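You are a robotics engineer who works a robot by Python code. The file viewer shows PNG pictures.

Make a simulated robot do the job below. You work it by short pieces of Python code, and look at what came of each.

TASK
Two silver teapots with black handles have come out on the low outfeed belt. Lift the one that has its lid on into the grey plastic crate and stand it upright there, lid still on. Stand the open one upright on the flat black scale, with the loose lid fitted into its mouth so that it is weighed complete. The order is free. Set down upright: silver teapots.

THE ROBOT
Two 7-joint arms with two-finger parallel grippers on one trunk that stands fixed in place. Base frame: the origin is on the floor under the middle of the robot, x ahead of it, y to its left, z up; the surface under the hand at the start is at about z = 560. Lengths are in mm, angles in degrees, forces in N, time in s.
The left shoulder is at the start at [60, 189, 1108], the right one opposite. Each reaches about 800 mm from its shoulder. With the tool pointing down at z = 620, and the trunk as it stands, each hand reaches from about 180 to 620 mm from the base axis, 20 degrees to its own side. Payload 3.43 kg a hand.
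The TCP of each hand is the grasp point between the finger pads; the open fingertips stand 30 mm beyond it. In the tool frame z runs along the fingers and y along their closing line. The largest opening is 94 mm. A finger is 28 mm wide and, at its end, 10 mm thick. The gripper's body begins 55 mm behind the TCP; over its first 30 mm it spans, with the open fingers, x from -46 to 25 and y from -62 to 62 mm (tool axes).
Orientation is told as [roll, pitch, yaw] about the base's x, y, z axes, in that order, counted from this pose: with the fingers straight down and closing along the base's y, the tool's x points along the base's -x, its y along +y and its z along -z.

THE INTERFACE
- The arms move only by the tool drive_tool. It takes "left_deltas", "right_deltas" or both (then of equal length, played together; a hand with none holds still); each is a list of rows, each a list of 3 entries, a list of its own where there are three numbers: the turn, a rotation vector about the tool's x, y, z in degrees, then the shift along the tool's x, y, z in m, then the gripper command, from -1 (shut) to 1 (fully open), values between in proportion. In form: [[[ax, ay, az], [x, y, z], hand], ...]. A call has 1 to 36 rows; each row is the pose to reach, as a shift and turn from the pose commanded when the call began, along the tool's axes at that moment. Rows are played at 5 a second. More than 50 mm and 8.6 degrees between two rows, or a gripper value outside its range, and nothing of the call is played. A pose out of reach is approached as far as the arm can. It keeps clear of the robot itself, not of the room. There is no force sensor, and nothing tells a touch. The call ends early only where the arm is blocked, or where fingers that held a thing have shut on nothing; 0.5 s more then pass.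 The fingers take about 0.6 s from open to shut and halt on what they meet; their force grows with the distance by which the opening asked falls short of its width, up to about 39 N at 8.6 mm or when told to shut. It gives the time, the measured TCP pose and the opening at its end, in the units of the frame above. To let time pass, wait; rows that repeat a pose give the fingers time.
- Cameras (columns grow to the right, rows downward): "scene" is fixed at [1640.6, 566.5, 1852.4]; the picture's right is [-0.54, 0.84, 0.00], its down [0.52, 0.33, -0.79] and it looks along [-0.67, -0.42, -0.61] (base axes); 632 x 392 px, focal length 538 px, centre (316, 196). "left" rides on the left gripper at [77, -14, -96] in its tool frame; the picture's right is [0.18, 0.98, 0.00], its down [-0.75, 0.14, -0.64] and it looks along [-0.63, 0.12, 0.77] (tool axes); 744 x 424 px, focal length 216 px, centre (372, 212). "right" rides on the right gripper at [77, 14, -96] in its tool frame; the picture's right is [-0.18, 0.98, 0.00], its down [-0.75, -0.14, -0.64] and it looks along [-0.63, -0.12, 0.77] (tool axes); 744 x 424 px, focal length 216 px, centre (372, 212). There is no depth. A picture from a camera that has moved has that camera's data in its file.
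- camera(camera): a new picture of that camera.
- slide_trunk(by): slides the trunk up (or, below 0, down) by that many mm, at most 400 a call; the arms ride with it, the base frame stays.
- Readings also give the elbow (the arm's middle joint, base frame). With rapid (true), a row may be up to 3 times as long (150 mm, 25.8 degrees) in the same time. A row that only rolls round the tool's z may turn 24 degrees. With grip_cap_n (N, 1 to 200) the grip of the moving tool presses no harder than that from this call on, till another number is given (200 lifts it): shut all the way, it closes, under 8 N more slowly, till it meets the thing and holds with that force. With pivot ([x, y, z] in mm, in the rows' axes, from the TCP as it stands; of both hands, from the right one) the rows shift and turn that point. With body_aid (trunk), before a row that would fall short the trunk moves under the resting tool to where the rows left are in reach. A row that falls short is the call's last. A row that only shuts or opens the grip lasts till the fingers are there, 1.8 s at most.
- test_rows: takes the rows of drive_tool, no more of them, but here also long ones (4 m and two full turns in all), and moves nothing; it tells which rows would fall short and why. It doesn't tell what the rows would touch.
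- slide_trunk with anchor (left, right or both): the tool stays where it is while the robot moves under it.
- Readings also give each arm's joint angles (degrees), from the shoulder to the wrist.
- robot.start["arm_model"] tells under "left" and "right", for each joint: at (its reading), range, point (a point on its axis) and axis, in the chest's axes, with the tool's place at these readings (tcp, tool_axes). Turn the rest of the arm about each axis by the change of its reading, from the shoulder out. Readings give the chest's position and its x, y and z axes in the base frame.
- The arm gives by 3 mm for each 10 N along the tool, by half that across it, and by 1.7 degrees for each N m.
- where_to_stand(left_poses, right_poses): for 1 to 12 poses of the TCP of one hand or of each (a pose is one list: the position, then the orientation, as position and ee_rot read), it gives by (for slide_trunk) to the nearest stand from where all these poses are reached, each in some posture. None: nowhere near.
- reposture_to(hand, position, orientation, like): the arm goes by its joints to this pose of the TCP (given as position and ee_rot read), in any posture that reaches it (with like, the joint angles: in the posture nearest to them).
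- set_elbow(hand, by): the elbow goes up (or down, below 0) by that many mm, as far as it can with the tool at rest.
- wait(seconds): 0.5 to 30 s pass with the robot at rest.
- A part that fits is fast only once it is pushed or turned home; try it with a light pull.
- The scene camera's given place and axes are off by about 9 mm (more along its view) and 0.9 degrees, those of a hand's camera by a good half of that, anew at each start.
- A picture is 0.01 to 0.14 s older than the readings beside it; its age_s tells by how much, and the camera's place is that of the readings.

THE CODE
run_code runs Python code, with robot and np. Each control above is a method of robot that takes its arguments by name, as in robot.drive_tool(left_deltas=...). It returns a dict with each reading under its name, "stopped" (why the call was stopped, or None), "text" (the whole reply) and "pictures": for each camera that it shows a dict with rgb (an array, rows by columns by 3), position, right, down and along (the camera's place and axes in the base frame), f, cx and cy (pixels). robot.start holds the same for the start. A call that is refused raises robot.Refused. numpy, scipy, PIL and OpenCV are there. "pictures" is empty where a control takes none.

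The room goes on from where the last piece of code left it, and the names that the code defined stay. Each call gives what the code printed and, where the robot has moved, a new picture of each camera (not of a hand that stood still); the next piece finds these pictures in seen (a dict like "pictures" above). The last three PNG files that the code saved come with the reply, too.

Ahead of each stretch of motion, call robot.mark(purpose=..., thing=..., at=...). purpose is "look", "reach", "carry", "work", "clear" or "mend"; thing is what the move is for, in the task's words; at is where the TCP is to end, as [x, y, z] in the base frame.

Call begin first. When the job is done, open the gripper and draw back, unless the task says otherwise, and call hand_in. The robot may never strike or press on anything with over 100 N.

Request:
begin()

```text
The code runs in /workdir/runs/start0.
time_s: 0.0
left_position: [502.5, -2.1, 974.0]
left_ee_rot: [0.0, 0.2, 0.0]
left_width: 94.2
left_joint angles: [-23.2, 39.5, 7.8, 78.9, 0.0, 53.7, 23.2]
left_elbow: [283.8, 93.6, 1311.8]
right_position: [309.7, -328.1, 1006.6]
right_ee_rot: [0.0, 0.0, 0.0]
right_width: 93.9
right_joint angles: [29.0, -2.3, 24.6, 118.5, 0.0, 39.2, -29.0]
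right_elbow: [134.6, -231.3, 1399.3]
trunk travel left (down, up): [-680.0, 310.0]
chest position: [2.5, -1.7, 1106.7]
chest axes: [[1.0, 0.0002, -0.0014], [-0.0002, 1.0, 0.0009], [0.0014, -0.0009, 1.0]]
at 0 s; pictures: scene, right, left
```

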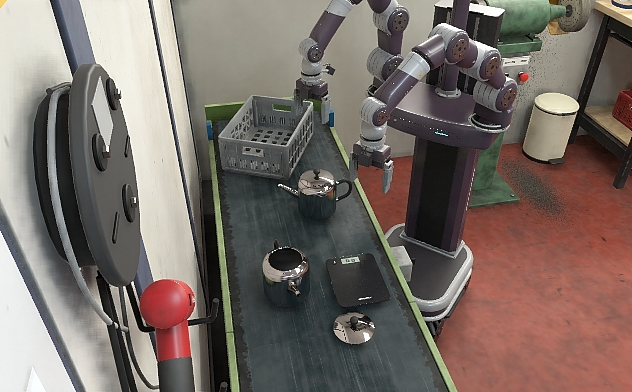

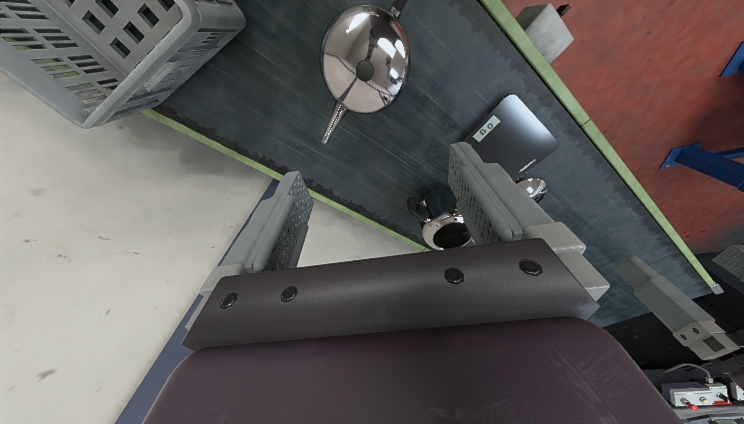

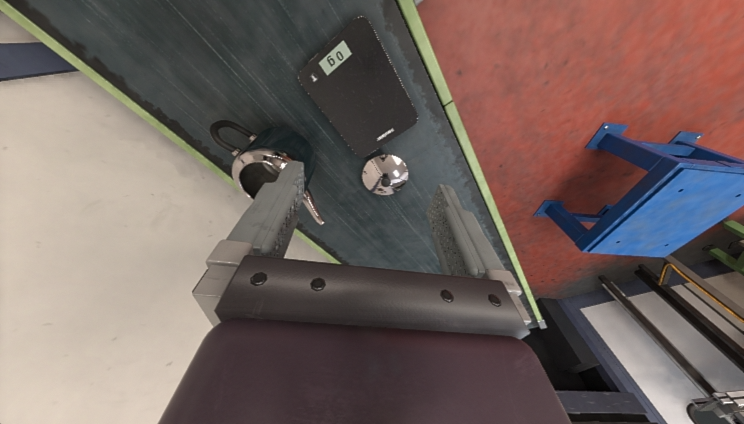

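```python
import numpy as np, cv2, json
from PIL import Image
S=robot.start
print(S.keys())
for k,p in S['pictures'].items():
    print(k,{a:(b if a!='rgb' else b.shape) for a,b in p.items()})
print(S['arm_model'])
def crop(p,box,s,name):
    im=Image.fromarray(p['rgb']).crop(box)
    im=im.resize((im.width*s,im.height*s),Image.BICUBIC); im.save(name)
P0=S['pictures']
crop(P0['scene'],(200,80,440,360),4,'a.png')
crop(P0['left'],(190,0,450,260),4,'b.png')
crop(P0['right'],(270,0,580,270),4,'c.png')
```

```text
dict_keys(['stopped', 'text', 'time_s', 'left_position', 'left_ee_rot', 'left_width', 'left_joint angles', 'left_elbow', 'right_position', 'right_ee_rot', 'right_width', 'right_joint angles', 'right_elbow', 'trunk travel left (down, up)', 'chest position', 'chest axes', 'pictures', 'arm_model'])
scene {'position': array([1640.6,  566.5, 1852.4]), 'right': array([-0.5358,  0.8444,  0.    ]), 'down': array([ 0.5172,  0.3282, -0.7905]), 'along': array([-0.6674, -0.4235, -0.6125]), 'f': 538.5, 'cx': 316.0, 'cy': 196.0, 'age_s': 0.109, 'rgb': (392, 632, 3)}
right {'position': array([ 233.3, -313.3, 1104.3]), 'right': array([1.836e-01, 9.830e-01, 7.000e-04]), 'down': array([ 0.7541, -0.1414,  0.6413]), 'along': array([ 0.6305, -0.1172, -0.7672]), 'f': 215.9, 'cx': 372.0, 'cy': 212.0, 'age_s': 0.093, 'rgb': (424, 744, 3)}
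left {'position': array([ 425.7,  -14.5, 1071.1]), 'right': array([-0.1852,  0.9827,  0.0018]), 'down': array([0.7534, 0.1408, 0.6422]), 'along': array([ 0.6309,  0.1203, -0.7665]), 'f': 215.9, 'cx': 372.0, 'cy': 212.0, 'age_s': 0.119, 'rgb': (424, 744, 3)}
{'left': {'at': [-23.23, 39.5, 7.8, 78.94, -0.01, 53.74, 23.25], 'range': [[-129.0, 129.0], [-18.0, 155.0], [-26.0, 95.0], [2.0, 147.0], [-164.0, 164.0], [-115.0, 55.0], [-172.0, 172.0]], 'point': [[58.6, 189.7, -99.7], [58.4, 189.8, 0.3], [151.1, 150.1, 123.0], [279.8, 94.9, 205.4], [362.8, 59.2, 182.4], [499.3, 0.6, 73.9], [499.4, 0.6, 3.9]], 'axis': [[-0.0014, 0.0009, 1.0], [0.3944, 0.9189, -0.0003], [0.3944, 0.9189, -0.0003], [0.3944, 0.9189, -0.0003], [-0.742, 0.3187, 0.5898], [0.3946, 0.9189, 0.0], [-0.0019, 0.0009, 1.0]], 'slides': [False, False, False, False, False, False, False], 'tcp': [499.7, 0.4, -131.1], 'tool_axes': [[-1.0, -0.0001, -0.0019], [-0.0001, 1.0, -0.0009], [0.0019, -0.0009, -1.0]]}, 'right': {'at': [28.97, -2.27, 24.57, 118.52, 0.01, 39.16, -28.99], 'range': [[-129.0, 129.0], [-18.0, 155.0], [-26.0, 95.0], [2.0, 147.0], [-164.0, 164.0], [-115.0, 55.0], [-172.0, 172.0]], 'point': [[58.6, -187.9, -99.3], [58.4, -187.8, 0.7], [52.7, -184.7, 159.3], [133.3, -229.2, 293.2], [204.7, -268.8, 248.1], [306.6, -325.2, 105.7], [306.7, -325.2, 35.7]], 'axis': [[0.0014, -0.0009, -1.0], [0.4843, 0.8749, -0.0001], [0.4843, 0.8749, -0.0001], [0.4843, 0.8749, -0.0001], [0.5538, -0.3066, -0.7741], [0.4844, 0.8748, 0.0], [0.0018, -0.001, -1.0]], 'slides': [False, False, False, False, False, False, False], 'tcp': [306.9, -325.4, -99.3], 'tool_axes': [[-1.0, -0.0002, -0.0018], [-0.0002, 1.0, -0.001], [0.0018, -0.001, -1.0]]}}
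at 0 s; pictures: a.png, b.png, c.png
```

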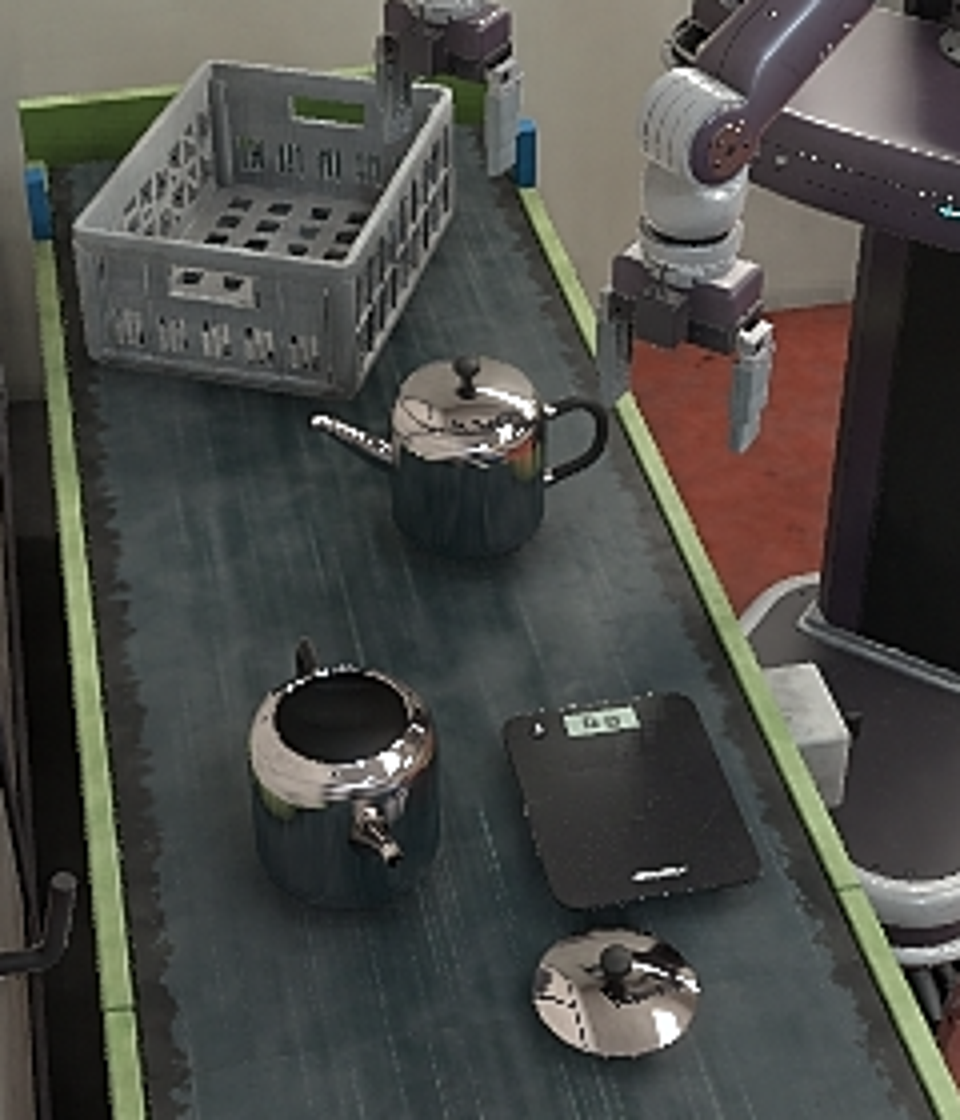

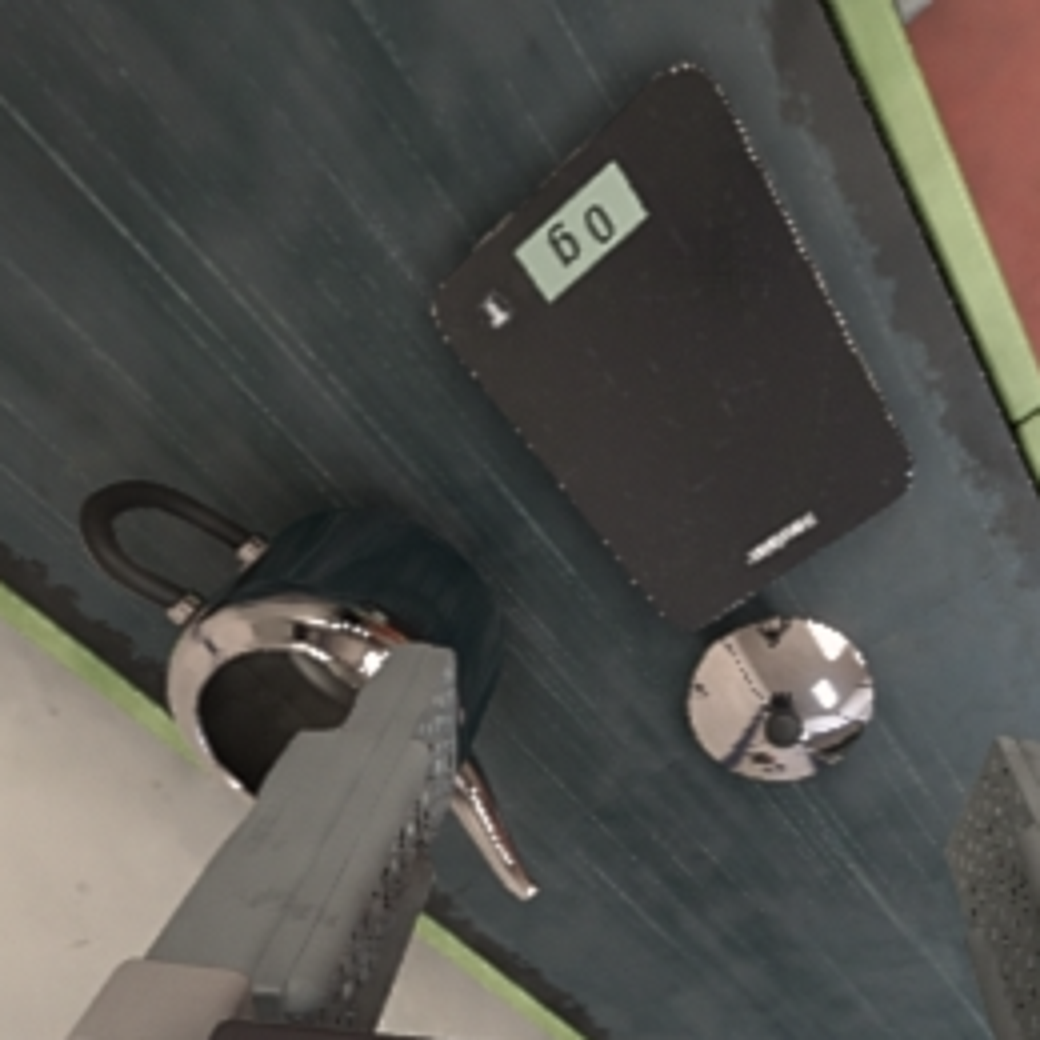

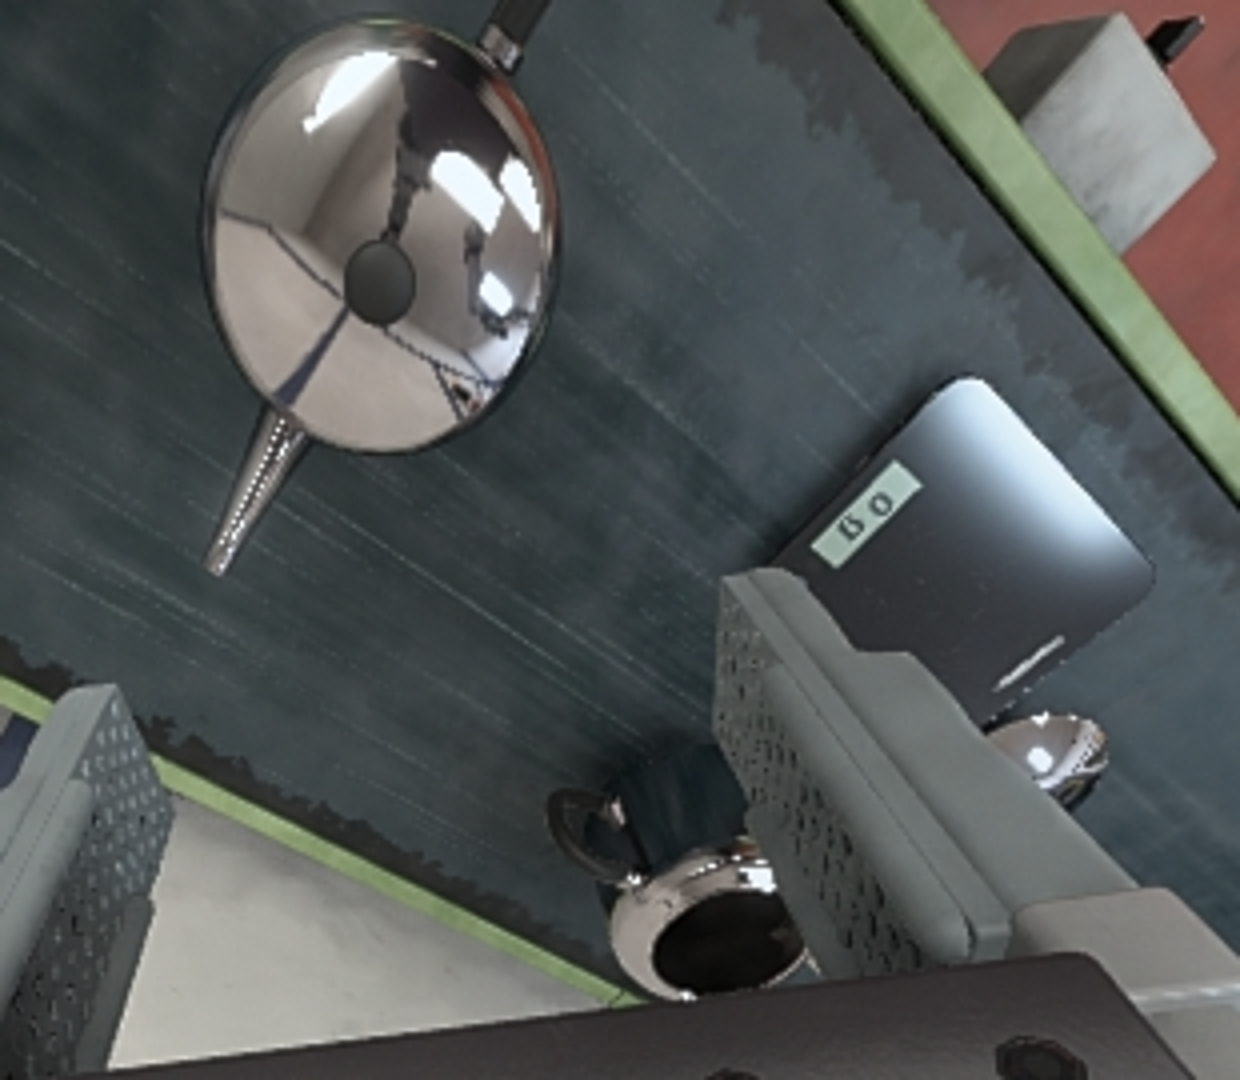

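```python
from scipy.spatial.transform import Rotation as Rot
from scipy.optimize import least_squares
np.set_printoptions(precision=1,suppress=True)
def ray(p,u,v):
    d=np.array(p['along'])+np.array(p['right'])*(u-p['cx'])/p['f']+np.array(p['down'])*(v-p['cy'])/p['f']
    return np.array(p['position'],float),d/np.linalg.norm(d)
def atz(p,u,v,z):
    o,d=ray(p,u,v); return o+d*(z-o[2])/d[2]
def proj(p,X):
    X=np.array(X,float)-p['position']
    w=X@p['along']
    return np.stack([p['cx']+p['f']*(X@p['right'])/w,p['cy']+p['f']*(X@p['down'])/w],-1)
def tri(obs):
    A=np.zeros((3,3));b=np.zeros(3);R=[]
    for p,u,v in obs:
        o,d=ray(p,u,v);M=np.eye(3)-np.outer(d,d);A+=M;b+=M@o;R.append((o,M))
    X=np.linalg.solve(A,b)
    return X,[round(float(np.linalg.norm(M@(X-o))),1) for o,M in R]
sc=lambda x,y:(P0['scene'],200+x/4,80+y/4)
lf=lambda x,y:(P0['left'],190+x/4,y/4)
rt=lambda x,y:(P0['right'],270+x/4,y/4)
F={'knob1':[sc(467,368),rt(380,282)],
'spout1':[sc(312,420),rt(215,570)],
'hroot1':[sc(550,411),rt(502,50)],
'lidknob':[sc(617,960),lf(783,727)],
'spout2':[sc(391,855),lf(527,890)],
'disp a':[sc(563,712),lf(514,254),rt(811,546)],
'disp b':[sc(634,706),lf(615,161),rt(897,460)],
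'disp c':[sc(641,728),lf(649,213),rt(922,485)],
'disp d':[sc(569,736),lf(549,303),rt(835,569)],
'logo':[sc(660,874),lf(782,538),rt(1029,663)],
'hroot2top':[lf(184,610),rt(630,880)],
'hroot2bot':[lf(250,550),rt(615,812)],
'seam':[sc(848,887),lf(1035,418),(P0['right'],585,122)],
}
for k,o in F.items(): print(k,*tri(o))
for n,(x,y) in {'crate top':(76,228),'2':(352,270),'3':(453,88),'4':(210,62)}.items(): print(n,atz(*sc(x,y),700))
for n,(x,y) in {'crate bot':(92,358),'2':(350,396)}.items(): print(n,atz(*sc(x,y),560))
crop(P0['right'],(0,0,280,160),4,'c.png')
crop(P0['scene'],(265,155,365,230),10,'a.png')
crop(P0['scene'],(250,230,400,355),8,'b.png')
```

```text
knob1 [ 269.7 -318.6  702.7] [15.7, 15.7]
spout1 [ 376.8 -422.1  676.6] [19.5, 19.5]
hroot1 [ 209.8 -260.4  635.3] [13.5, 13.5]
lidknob [710.7  92.4 585.1] [15.7, 15.7]
spout2 [786.2 -53.  690. ] [14.6, 14.6]
disp a [483.8 -92.3 558. ] [21.5, 17.7, 5.1]
disp b [440.3 -46.6 551.9] [21.3, 18.5, 3.1]
disp c [458.3 -28.8 550.2] [20.4, 17.8, 2.7]
disp d [502.8 -74.7 555. ] [21.1, 17.3, 4.5]
logo [598.7  67.  554.8] [18.3, 15.6, 3.1]
hroot2top [ 649.3 -238.6  671.9] [4.3, 4.3]
hroot2bot [ 646.1 -235.9  601.3] [4.5, 4.5]
seam [511.8 196.4 528.9] [14.7, 14.1, 2.1]
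crate top [ 265.4 -773.6  700. ]
2 [ 179.9 -491.5  700. ]
3 [-192.9 -611.6  700. ]
4 [ -96.2 -881.7  700. ]
crate bot [ 288.  -752.7  560. ]
2 [ 199.  -486.2  560. ]
at 0 s; pictures: c.png, a.png, b.png
```

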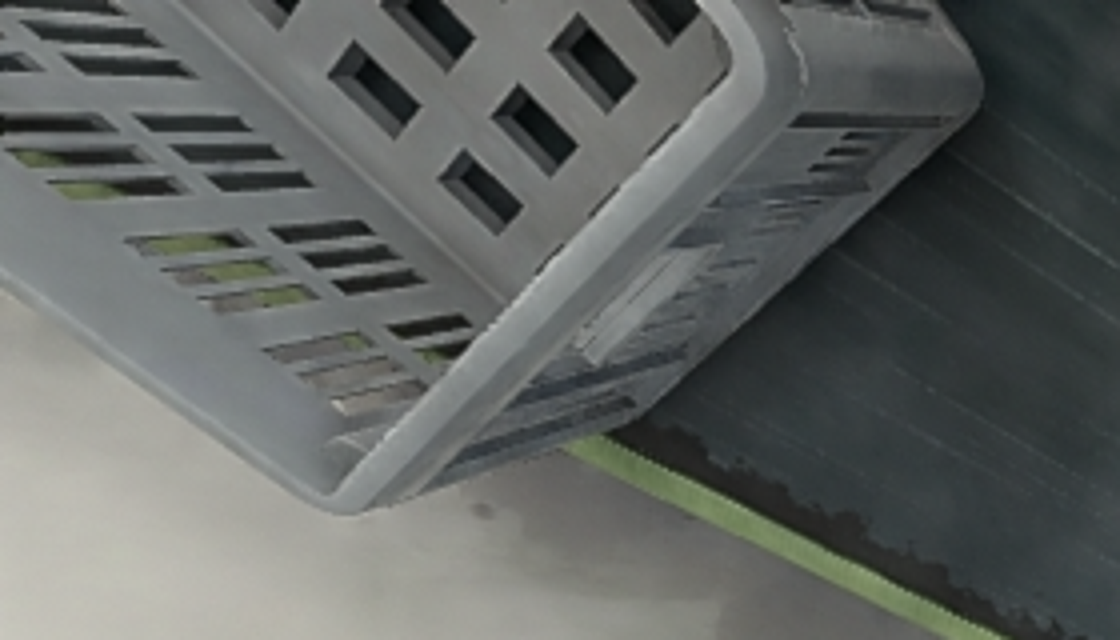

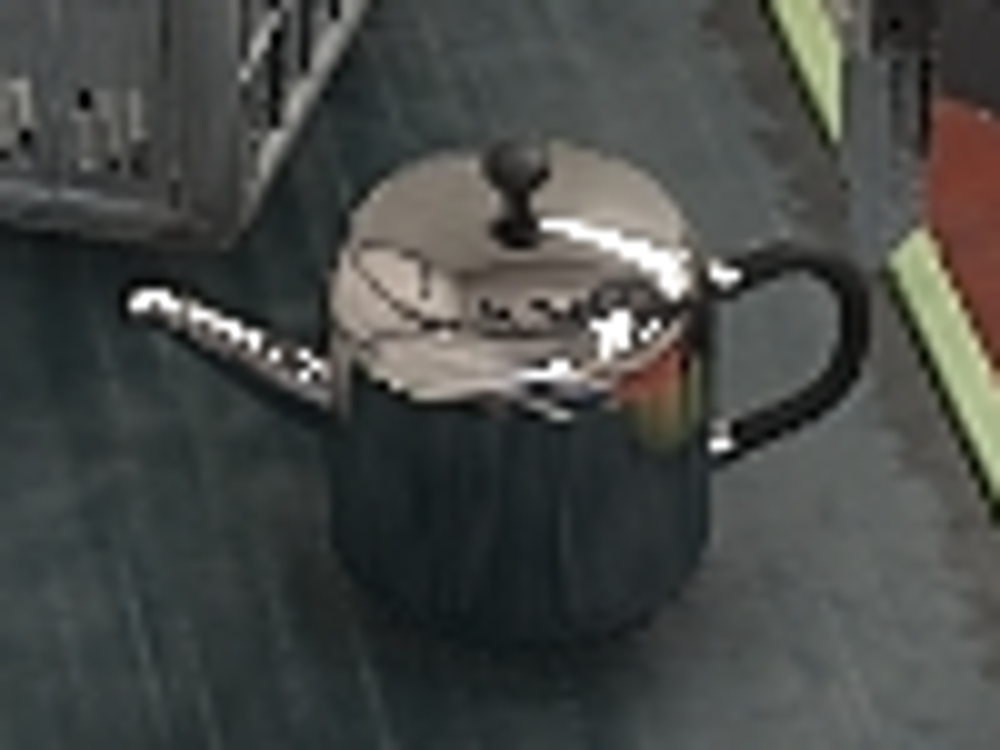

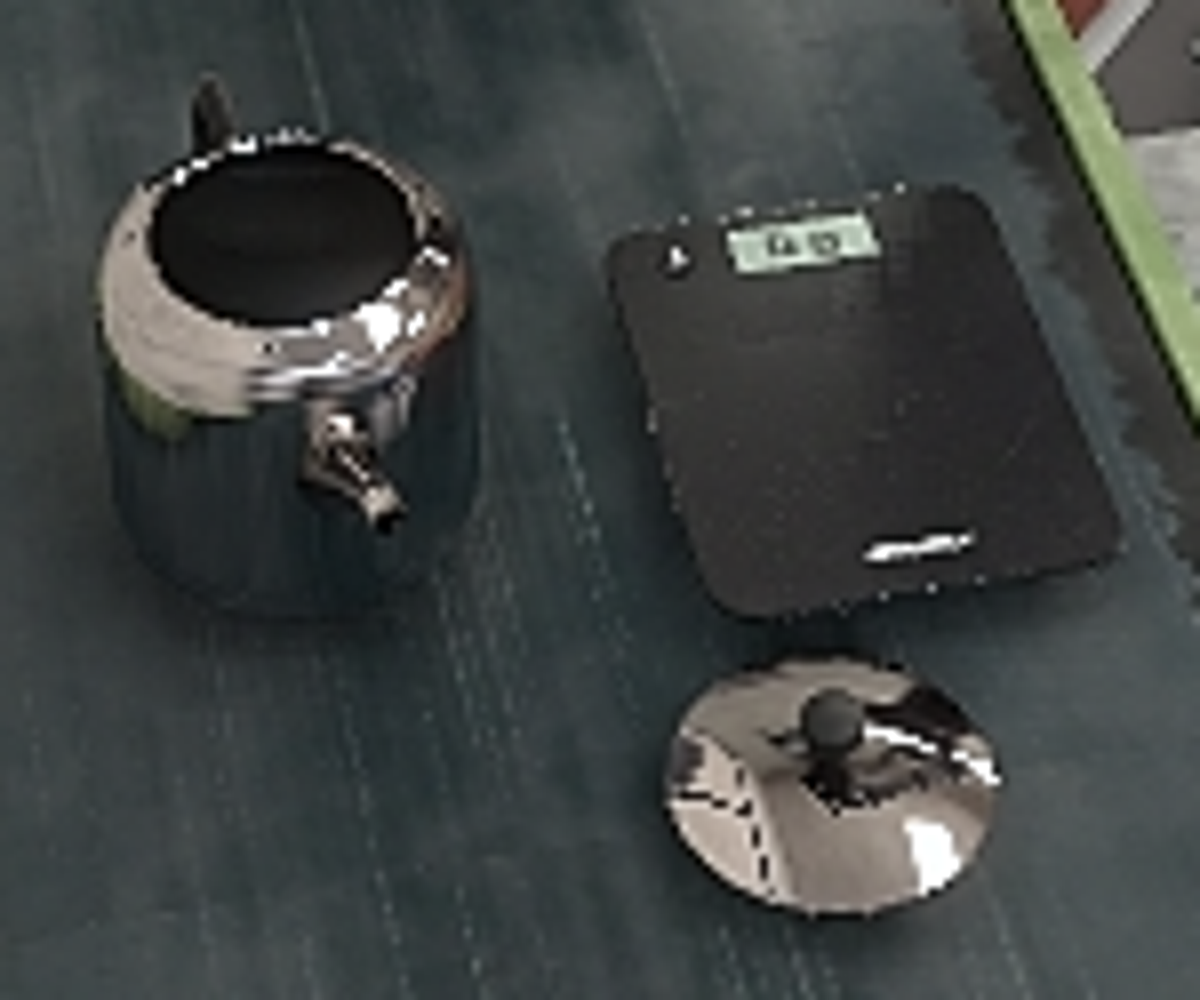

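```python
R0=np.diag([-1.,1,-1])
def Rtool(rpy): return Rot.from_euler('xyz',rpy,degrees=True).as_matrix()@R0
def rpy_of(R): return Rot.from_matrix(R@R0).as_euler('xyz',degrees=True)
def overlay(p,box,s,name,pts=(),lines=(),gain=1):
    rgb=p['rgb'] if gain==1 else (255*(p['rgb']/255.)**(1/gain)).astype(np.uint8)
    im=Image.fromarray(rgb).crop(box)
    im=np.array(im.resize((im.width*s,im.height*s),Image.BICUBIC))
    for X in pts:
        u=(proj(p,X)-box[:2])*s; cv2.circle(im,(int(u[0]),int(u[1])),3,(255,0,0),-1)
    for L in lines:
        u=((proj(p,np.array(L))-box[:2])*s).round().astype(np.int32); cv2.polylines(im,[u],False,(0,255,0),1,cv2.LINE_AA)
    Image.fromarray(im).save(name)
def tips(r,h):
    R=Rtool(r[h+'_ee_rot']);t=np.array(r[h+'_position']);w=r[h+'_width']/2
    return [[t+R@np.array([x,sg*y,30]) for x,y in [(14,w),(14,w+10),(-14,w+10),(-14,w),(14,w)]] for sg in(1,-1)]
overlay(P0['scene'],(280,60,410,205),8,'a.png',lines=tips(S,'left')+tips(S,'right'))
overlay(P0['left'],(180,130,560,340),4,'b.png',lines=tips(S,'left'))
overlay(P0['right'],(200,110,744,380),3,'c.png',lines=tips(S,'left')+tips(S,'right'))
```

```text
at 0 s; pictures: a.png, b.png, c.png
```

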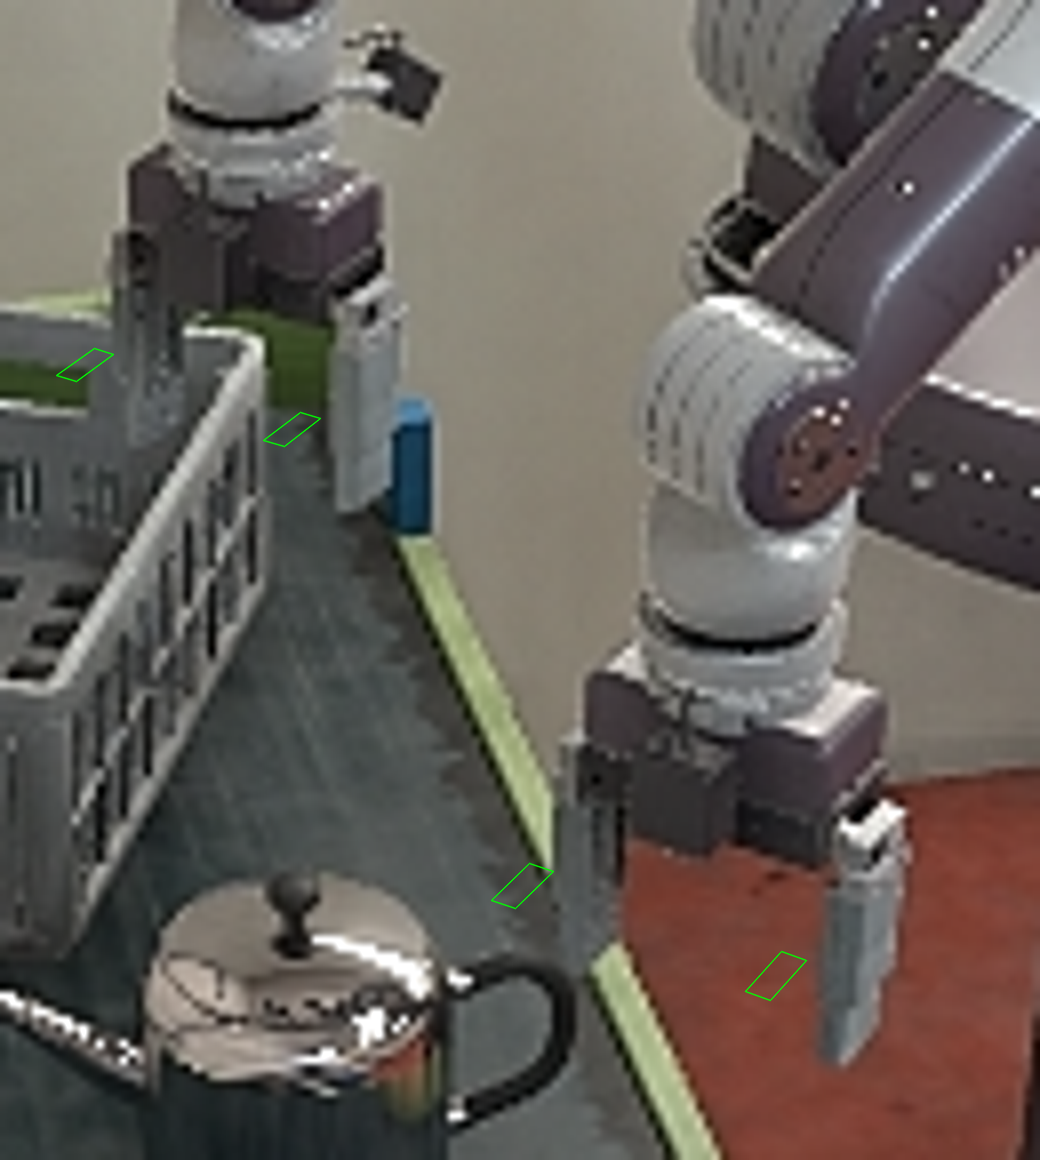

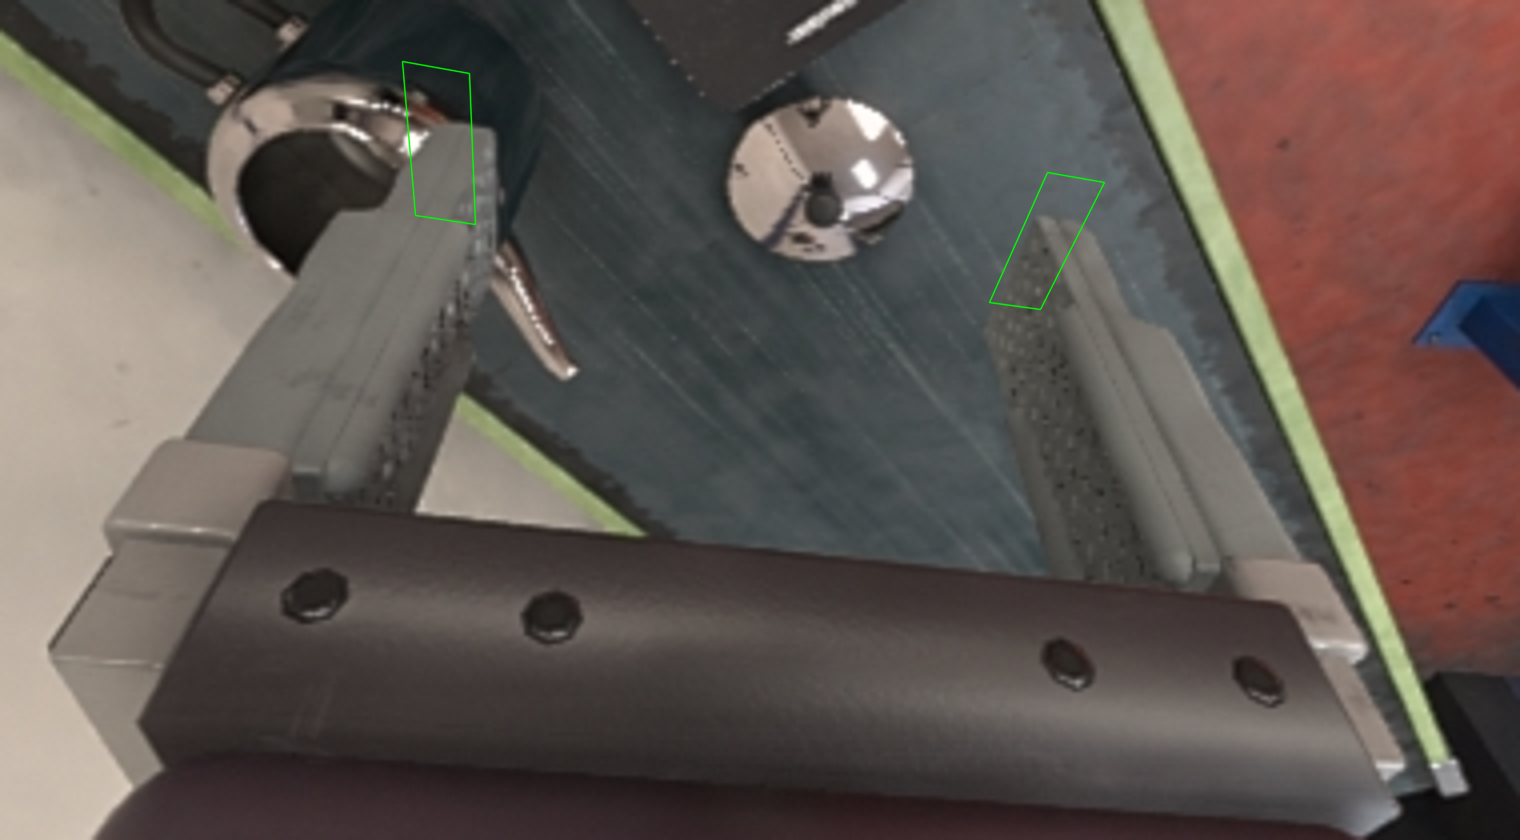

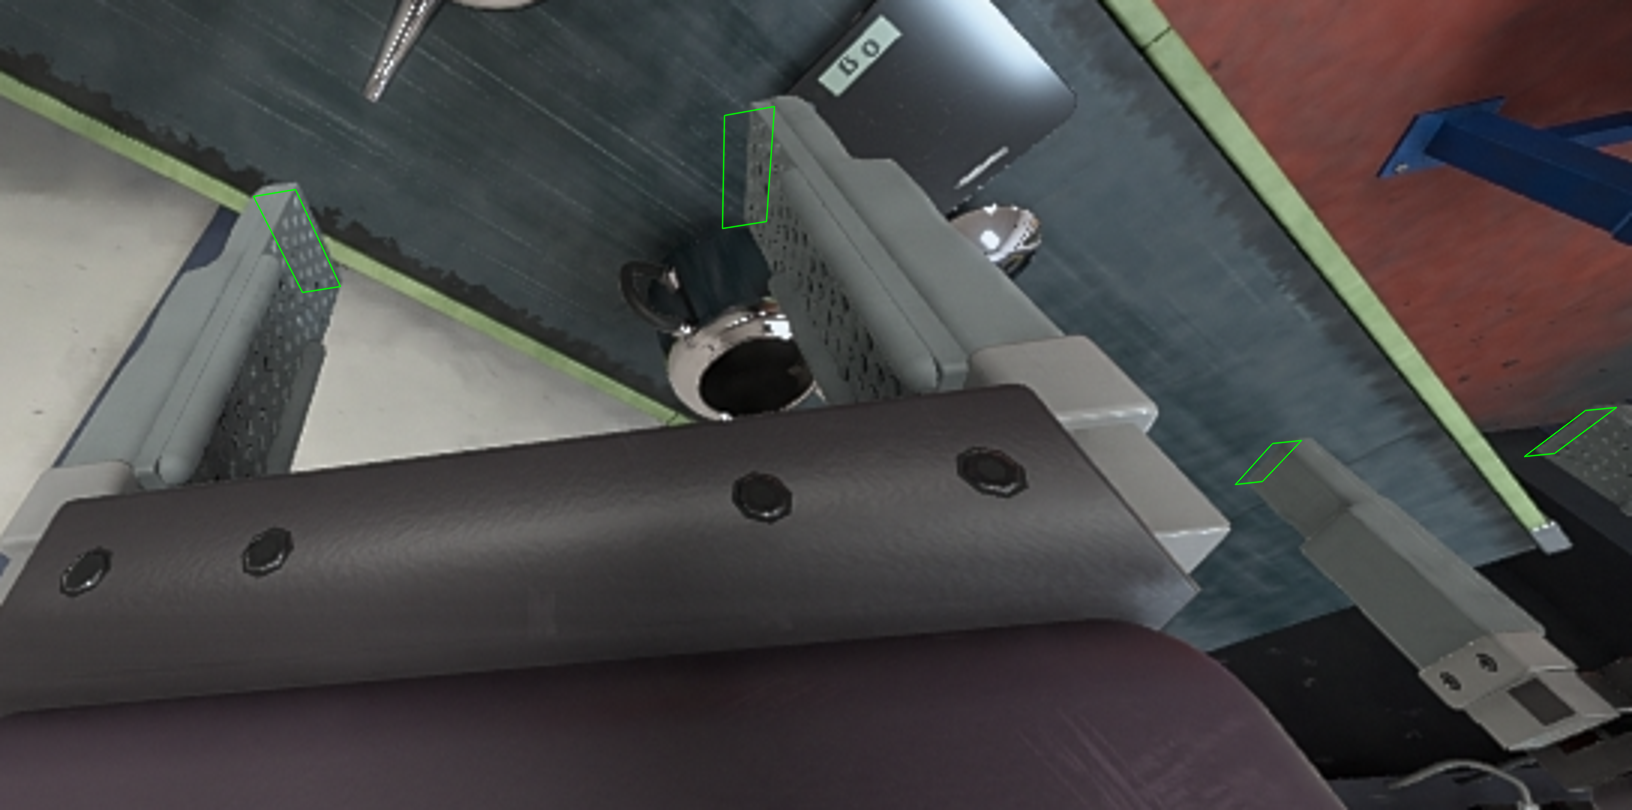

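```python
def montage(items,name,s=8,gain=1.3):
    ims=[]
    for p,box in items:
        rgb=(255*(p['rgb']/255.)**(1/gain)).astype(np.uint8)
        im=Image.fromarray(rgb).crop(box); im=np.array(im.resize((im.width*s,im.height*s),Image.BICUBIC))
        for u in range((box[0]//10+1)*10,box[2],10):
            x=(u-box[0])*s; cv2.line(im,(x,0),(x,8),(255,255,0),1); cv2.putText(im,str(u),(x-14,20),0,0.4,(255,255,0),1)
            for v in range((box[1]//10+1)*10,box[3],10): cv2.circle(im,(x,(v-box[1])*s),1,(255,255,0),-1)
        for v in range((box[1]//10+1)*10,box[3],10):
            y=(v-box[1])*s; cv2.putText(im,str(v),(0,y+4),0,0.4,(255,255,0),1)
        ims.append(im)
    H=max(i.shape[0] for i in ims)
    Image.fromarray(np.hstack([np.pad(i,((0,H-i.shape[0]),(0,0),(0,0))) for i in ims])).save(name)
montage([(P0['left'],(240,150,330,300)),(P0['left'],(420,170,510,320))],'a.png')
montage([(P0['right'],(215,160,325,315)),(P0['right'],(440,130,550,290))],'b.png',s=7)
```

```text
at 0 s; pictures: a.png, b.png
```

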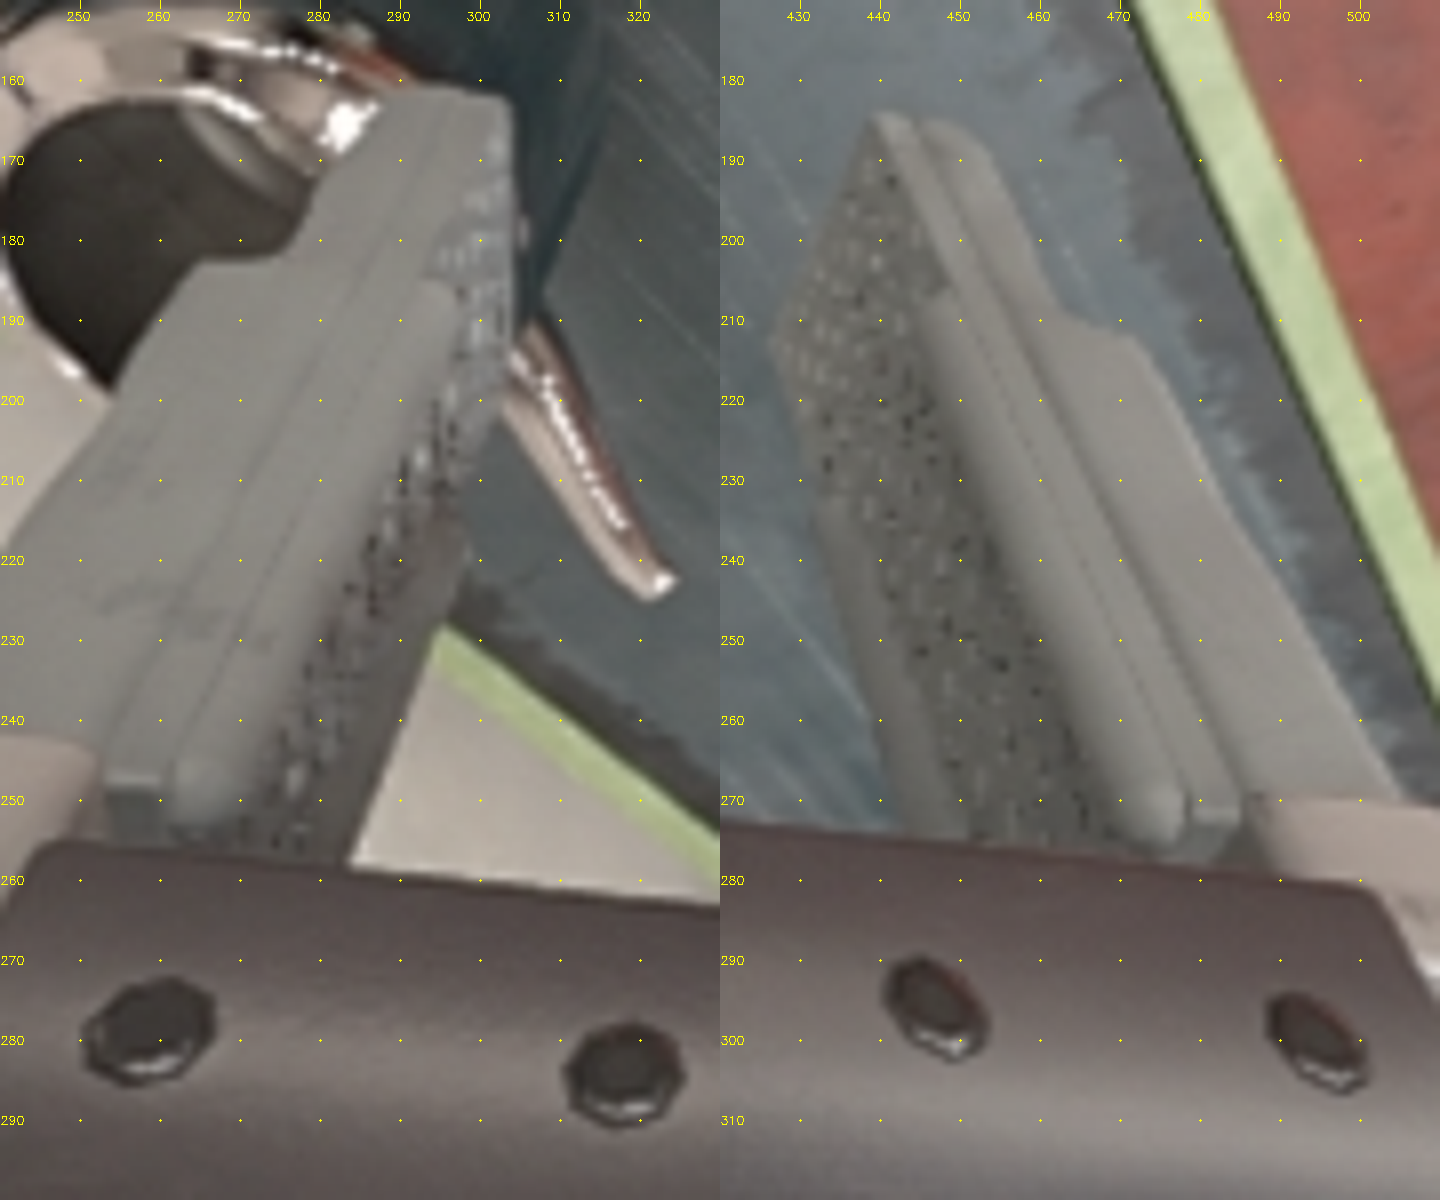

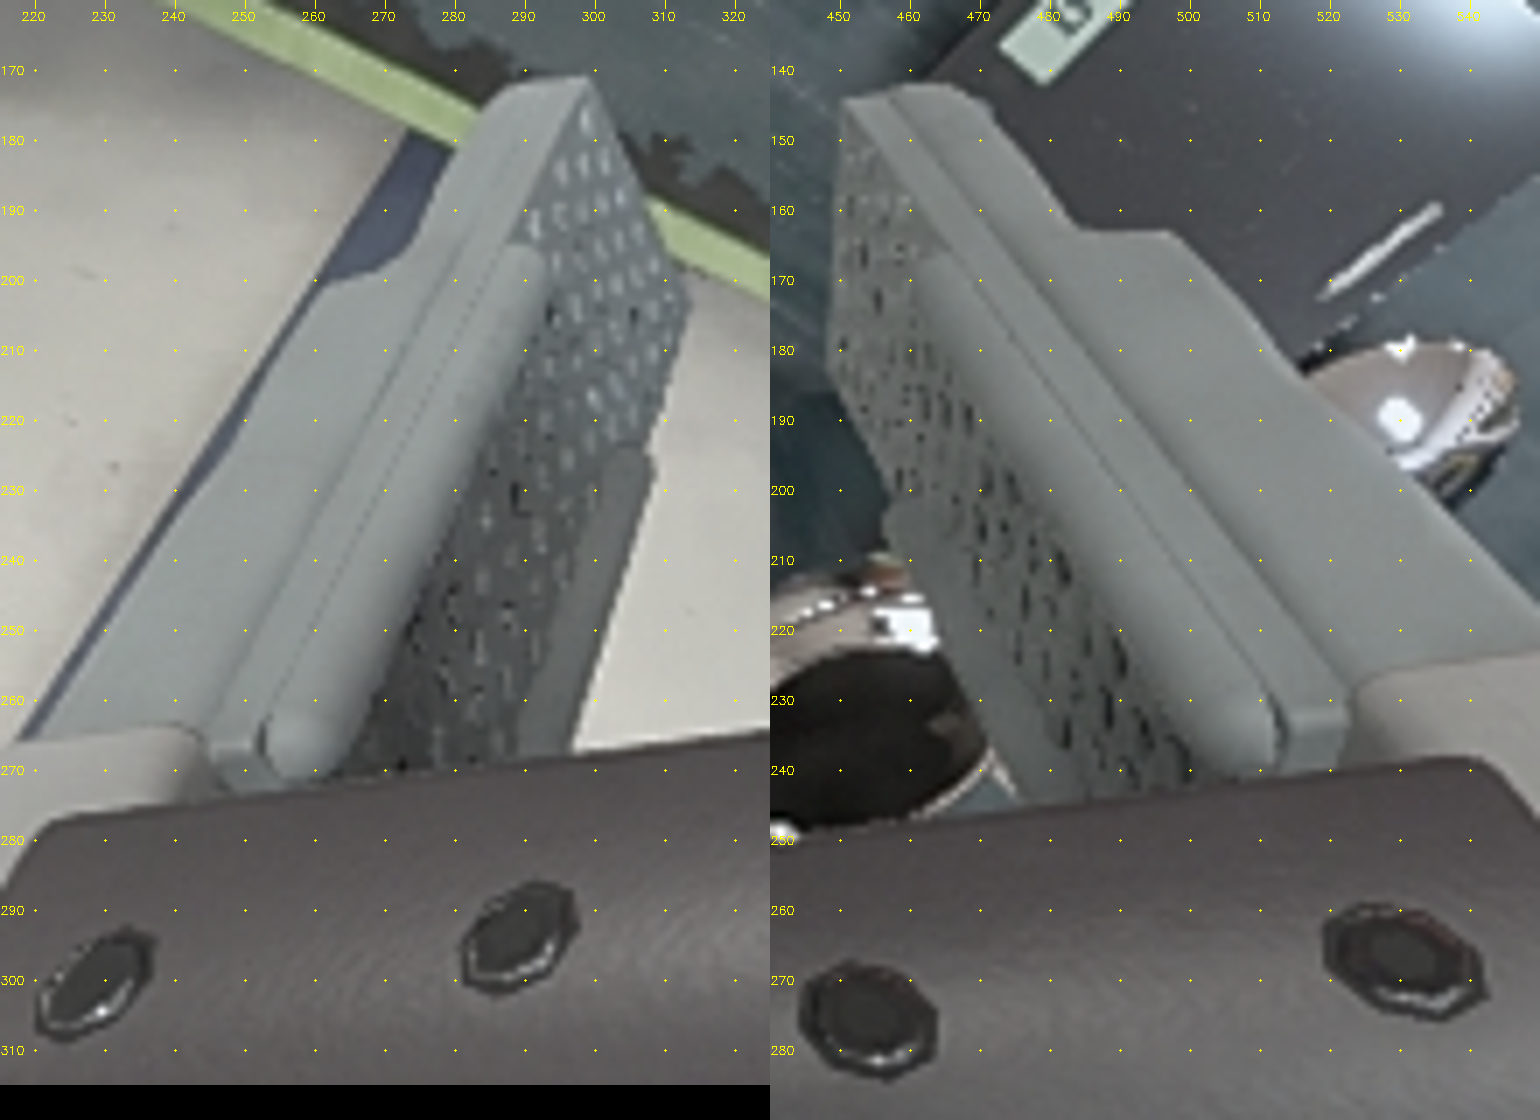

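```python
CAL={k:np.zeros(6) for k in('scene','left','right')}
def fix(p,k,c=None):
    c=CAL[k] if c is None else c
    A=np.stack([p['right'],p['down'],p['along']],1)
    A2=A@Rot.from_rotvec(c[3:],degrees=True).as_matrix()
    q=dict(p);q['position']=p['position']+A@c[:3];q['right'],q['down'],q['along']=A2.T
    return q
V={'s0':('scene',P0['scene']),'l0':('left',P0['left']),'r0':('right',P0['right'])}
nm={id(P0['scene']):'s0',id(P0['left']):'l0',id(P0['right']):'r0'}
OBS={k:[(nm[id(p)],u,v,0.5) for p,u,v in o] for k,o in F.items()}
for k in ['spout1','spout2','hroot1','hroot2top','hroot2bot']: OBS[k]=[(a,b,c,1.0) for a,b,c,d in OBS[k]]
OBS['seam']=[('s0',412,301.75,.6),('l0',448.7,103.3,1),('r0',200+1157/3,110+40/3,.7)]
OBS['seam2']=[('s0',230,80+1008/4,.6),('r0',200+673/3,110+418/3,.7)]
OBS['cratec']=[('s0',219.3,137.5,1),('r0',85,127,1.5)]
OBS['endcap']=[('l0',180+1449/4,130+777/4,1),('r0',200+1551/3,110+537/3,1)]
OBS['T']=[('s0',250+678/8,230+260/8,.5),('l0',190+495/4,311/4,.5)]
OBS['bluefoot']=[('l0',586,146,1.5),('r0',200+1378/3,110+177/3,1.5)]
TOOL={'left':dict(tp=[(303.5,162),(439,184)],tm=[(304.5,193),(426,212)],st=[(264.5,182.5),(471.5,212)],s1=[(258.7,279),(494.7,300.3)],s2=[(318,284.5),(447,296)],bc=[(245,255),(501,281)],pr=[(253,247),(485,271.5)]),
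'right':dict(tp=[(298.8,170.7),(450.3,144.2)],tm=[(313.8,202.5),(448,181)],st=[(261,200.2),(497.5,163.2)],s1=[(228.5,300.7),(530.7,267.3)],s2=[(289.2,294),(454,275.7)],bc=[(222,277.3),(541.5,238)],pr=[(244.5,267),(522,232)])}
T0=dict(tp=[13,47,30],tm=[-13,47,30],st=[14,62,5],s1=[22,42,-65],s2=[22,22,-65],bc=[22,50,-55],pr=[14,50,-40])
def tw(r,h,x): return np.array(r[h+'_position'])+Rtool(r[h+'_ee_rot'])@np.array(x,float)
KNOWN=[('s0',tw(S,'left',[-13,56,30]),280+842/8,60+1067/8,.7),('s0',tw(S,'right',[-13,56,30]),280+354/8,60+516/8,.7),('s0',tw(S,'left',[-13,-56,30]),280+565/8,60+966/8,1.2),
 ('r0',tw(S,'left',[13,-56,30]),200+1292/3,110+440/3,2.5),('r0',tw(S,'left',[-13,-56,30]),200+1252/3,110+485/3,2.5)]
PT={}
def BA(verbose=True):
    names=list(OBS);tn=list(T0);cams=list(CAL);vn=[v for v in V if V[v][0]!='scene']
    x0=np.concatenate([np.concatenate([CAL[k] for k in cams])]+[tri([(fix(V[v][1],V[v][0]),a,b) for v,a,b,s in OBS[n]])[0] for n in names]+[T0[t] for t in tn]+[np.zeros(6*len(vn))])
    def res(x,show=False):
        C={k:x[6*i:6*i+6] for i,k in enumerate(cams)};r=[]
        J={v:x[len(x)-6*len(vn)+6*i:][:6] for i,v in enumerate(vn)}
        for k in cams:
            sg=np.array([7,7,12,.7,.7,.7]) if k=='scene' else np.array([4,4,5,.4,.4,.4]); r+=list(C[k]/sg)
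        for v in vn: r+=list(J[v]/np.array([.4,.4,.4,.08,.08,.08]))
        W={v:fix(p,k,C[k]+J.get(v,0)) for v,(k,p) in V.items()}
        for i,n in enumerate(names):
            X=x[18+3*i:21+3*i];e=[]
            for v,a,b,s in OBS[n]:
                d=proj(W[v],X)-(a,b);r+=list(d/s);e.append(d)
            if show:
                PT[n]=X
                if verbose: print(n,X,np.array(e).ravel())
        T={t:x[18+3*len(names)+3*i:][:3] for i,t in enumerate(tn)}
        for t in tn:
            e=[]
            for h in('left','right'):
                for sg,uv in zip((-1,1),TOOL[h][t]):
                    d=proj(fix(P0[h],h,C[h]),tw(S,h,T[t]*[1,sg,1]))-uv;r+=list(d/(1.5 if t in('tm','bc','pr') else .6));e.append(d)
            if show and verbose: print(t,T[t],np.array(e).ravel())
        r+=[(T['tp'][1]-47)/.5,(T['tm'][1]-47)/.5,(T['tp'][2]-30)/.7,(T['tm'][2]-30)/.7,(T['tp'][0]+T['tm'][0])/.2,(T['tp'][0]-14)/1]
        for v,X,a,b,s in KNOWN:
            d=proj(W[v],X)-(a,b);r+=list(d/s)
            if show and verbose: print('known',v,d)
        return np.array(r)
    s=least_squares(res,x0,loss='soft_l1',f_scale=2)
    res(s.x,True)
    for i,k in enumerate(cams): CAL[k]=s.x[6*i:6*i+6];print(k,np.round(CAL[k],2).tolist())
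    print('cost',s.cost)
BA()
```

```text
knob1 [ 278.7 -332.1  737.2] [ 0.1  0.  -0.   0. ]
spout1 [ 381.6 -433.   700.8] [ 0.3  0.1 -0.1  0.1]
hroot1 [ 224.3 -277.   677.5] [-0.4  0.   0.1 -0.1]
lidknob [698.3  74.  599.5] [-0.1 -0.   0.1 -0. ]
spout2 [776.5 -70.1 697. ] [ 0.4  0.2 -0.4  0.1]
disp a [ 477.5 -105.1  580.2] [ 0.1  0.4 -0.1 -0.3  0.2  0.4]
disp b [434.9 -61.4 577.5] [-0.3  0.1  0.1 -0.2  0.1  0.1]
disp c [451.7 -44.1 575.9] [-0.1 -0.3  0.1  0.3 -0.1 -0.3]
disp d [495.4 -88.1 577.4] [ 0.1  0.  -0.1  0.  -0.   0. ]
logo [587.8  50.4 576.8] [-0.  -0.1  0.3 -0.  -0.2  0.1]
hroot2top [ 635.8 -238.1  682.4] [-0.1  0.1  0.  -0.2]
hroot2bot [ 631.9 -234.5  614.8] [-0.1  0.2  0.1 -0.3]
seam [503.1 174.4 557.8] [ 0.1 -0.1  0.1  0.1 -0.1 -0. ]
seam2 [ 909.1 -229.7  557.6] [ 0.3  0.1 -0.4  0.3]
cratec [ 274.7 -807.8  726.8] [ 0.1  0.2 -0.1  0.1]
endcap [1356.1 1016.6  611.6] [ 0.2 -0.4 -0.1  0.4]
T [ 503.3 -113.7  577.7] [-0.1 -0.   0.1 -0. ]
bluefoot [563.  337.2 600.1] [-76.3   3.4   2.1 -27.3]
tp [13.1 47.  29.8] [-0.2  0.3  0.1 -0.3  0.2 -0.3 -0.   0.1]
tm [-13.1  47.   30.2] [-0.2  1.3  0.4 -0.6 -0.2 -0.3 -0.1  0.5]
st [12.8 61.4  1.8] [ 0.  -0.2  0.7  0.   0.4  0.5 -0.2 -0.2]
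s1 [ 23.9  38.4 -63.1] [-0.   0.  -0.1  0.  -0.1 -0.2  0.   0.1]
s2 [ 24.1  21.  -63.3] [ 0.  -0.1 -0.2  0.  -0.2 -0.1  0.1  0.1]
bc [ 22.6  46.3 -54.1] [-0.1 -0.2  0.2  0.1  0.  -0.1 -0.1  0.1]
pr [ 13.4  49.4 -43.3] [ 0.2  0.  -0.2  0.4  0.1 -0.1  0.3 -0.2]
known s0 [-0.1  0. ]
known s0 [ 0.2 -0.7]
known s0 [0.1 0.1]
known r0 [-1.5  0.4]
known r0 [-0.4 -1.7]
scene [-1.32, -2.15, 5.15, 0.81, -0.88, -0.33]
left [-1.69, -4.69, -8.18, 0.33, 0.14, 0.52]
right [-4.69, 1.08, 7.14, -0.06, 0.74, 0.11]
cost 148.86160505735063
at 0 s; pictures: none, as the robot has not moved
```

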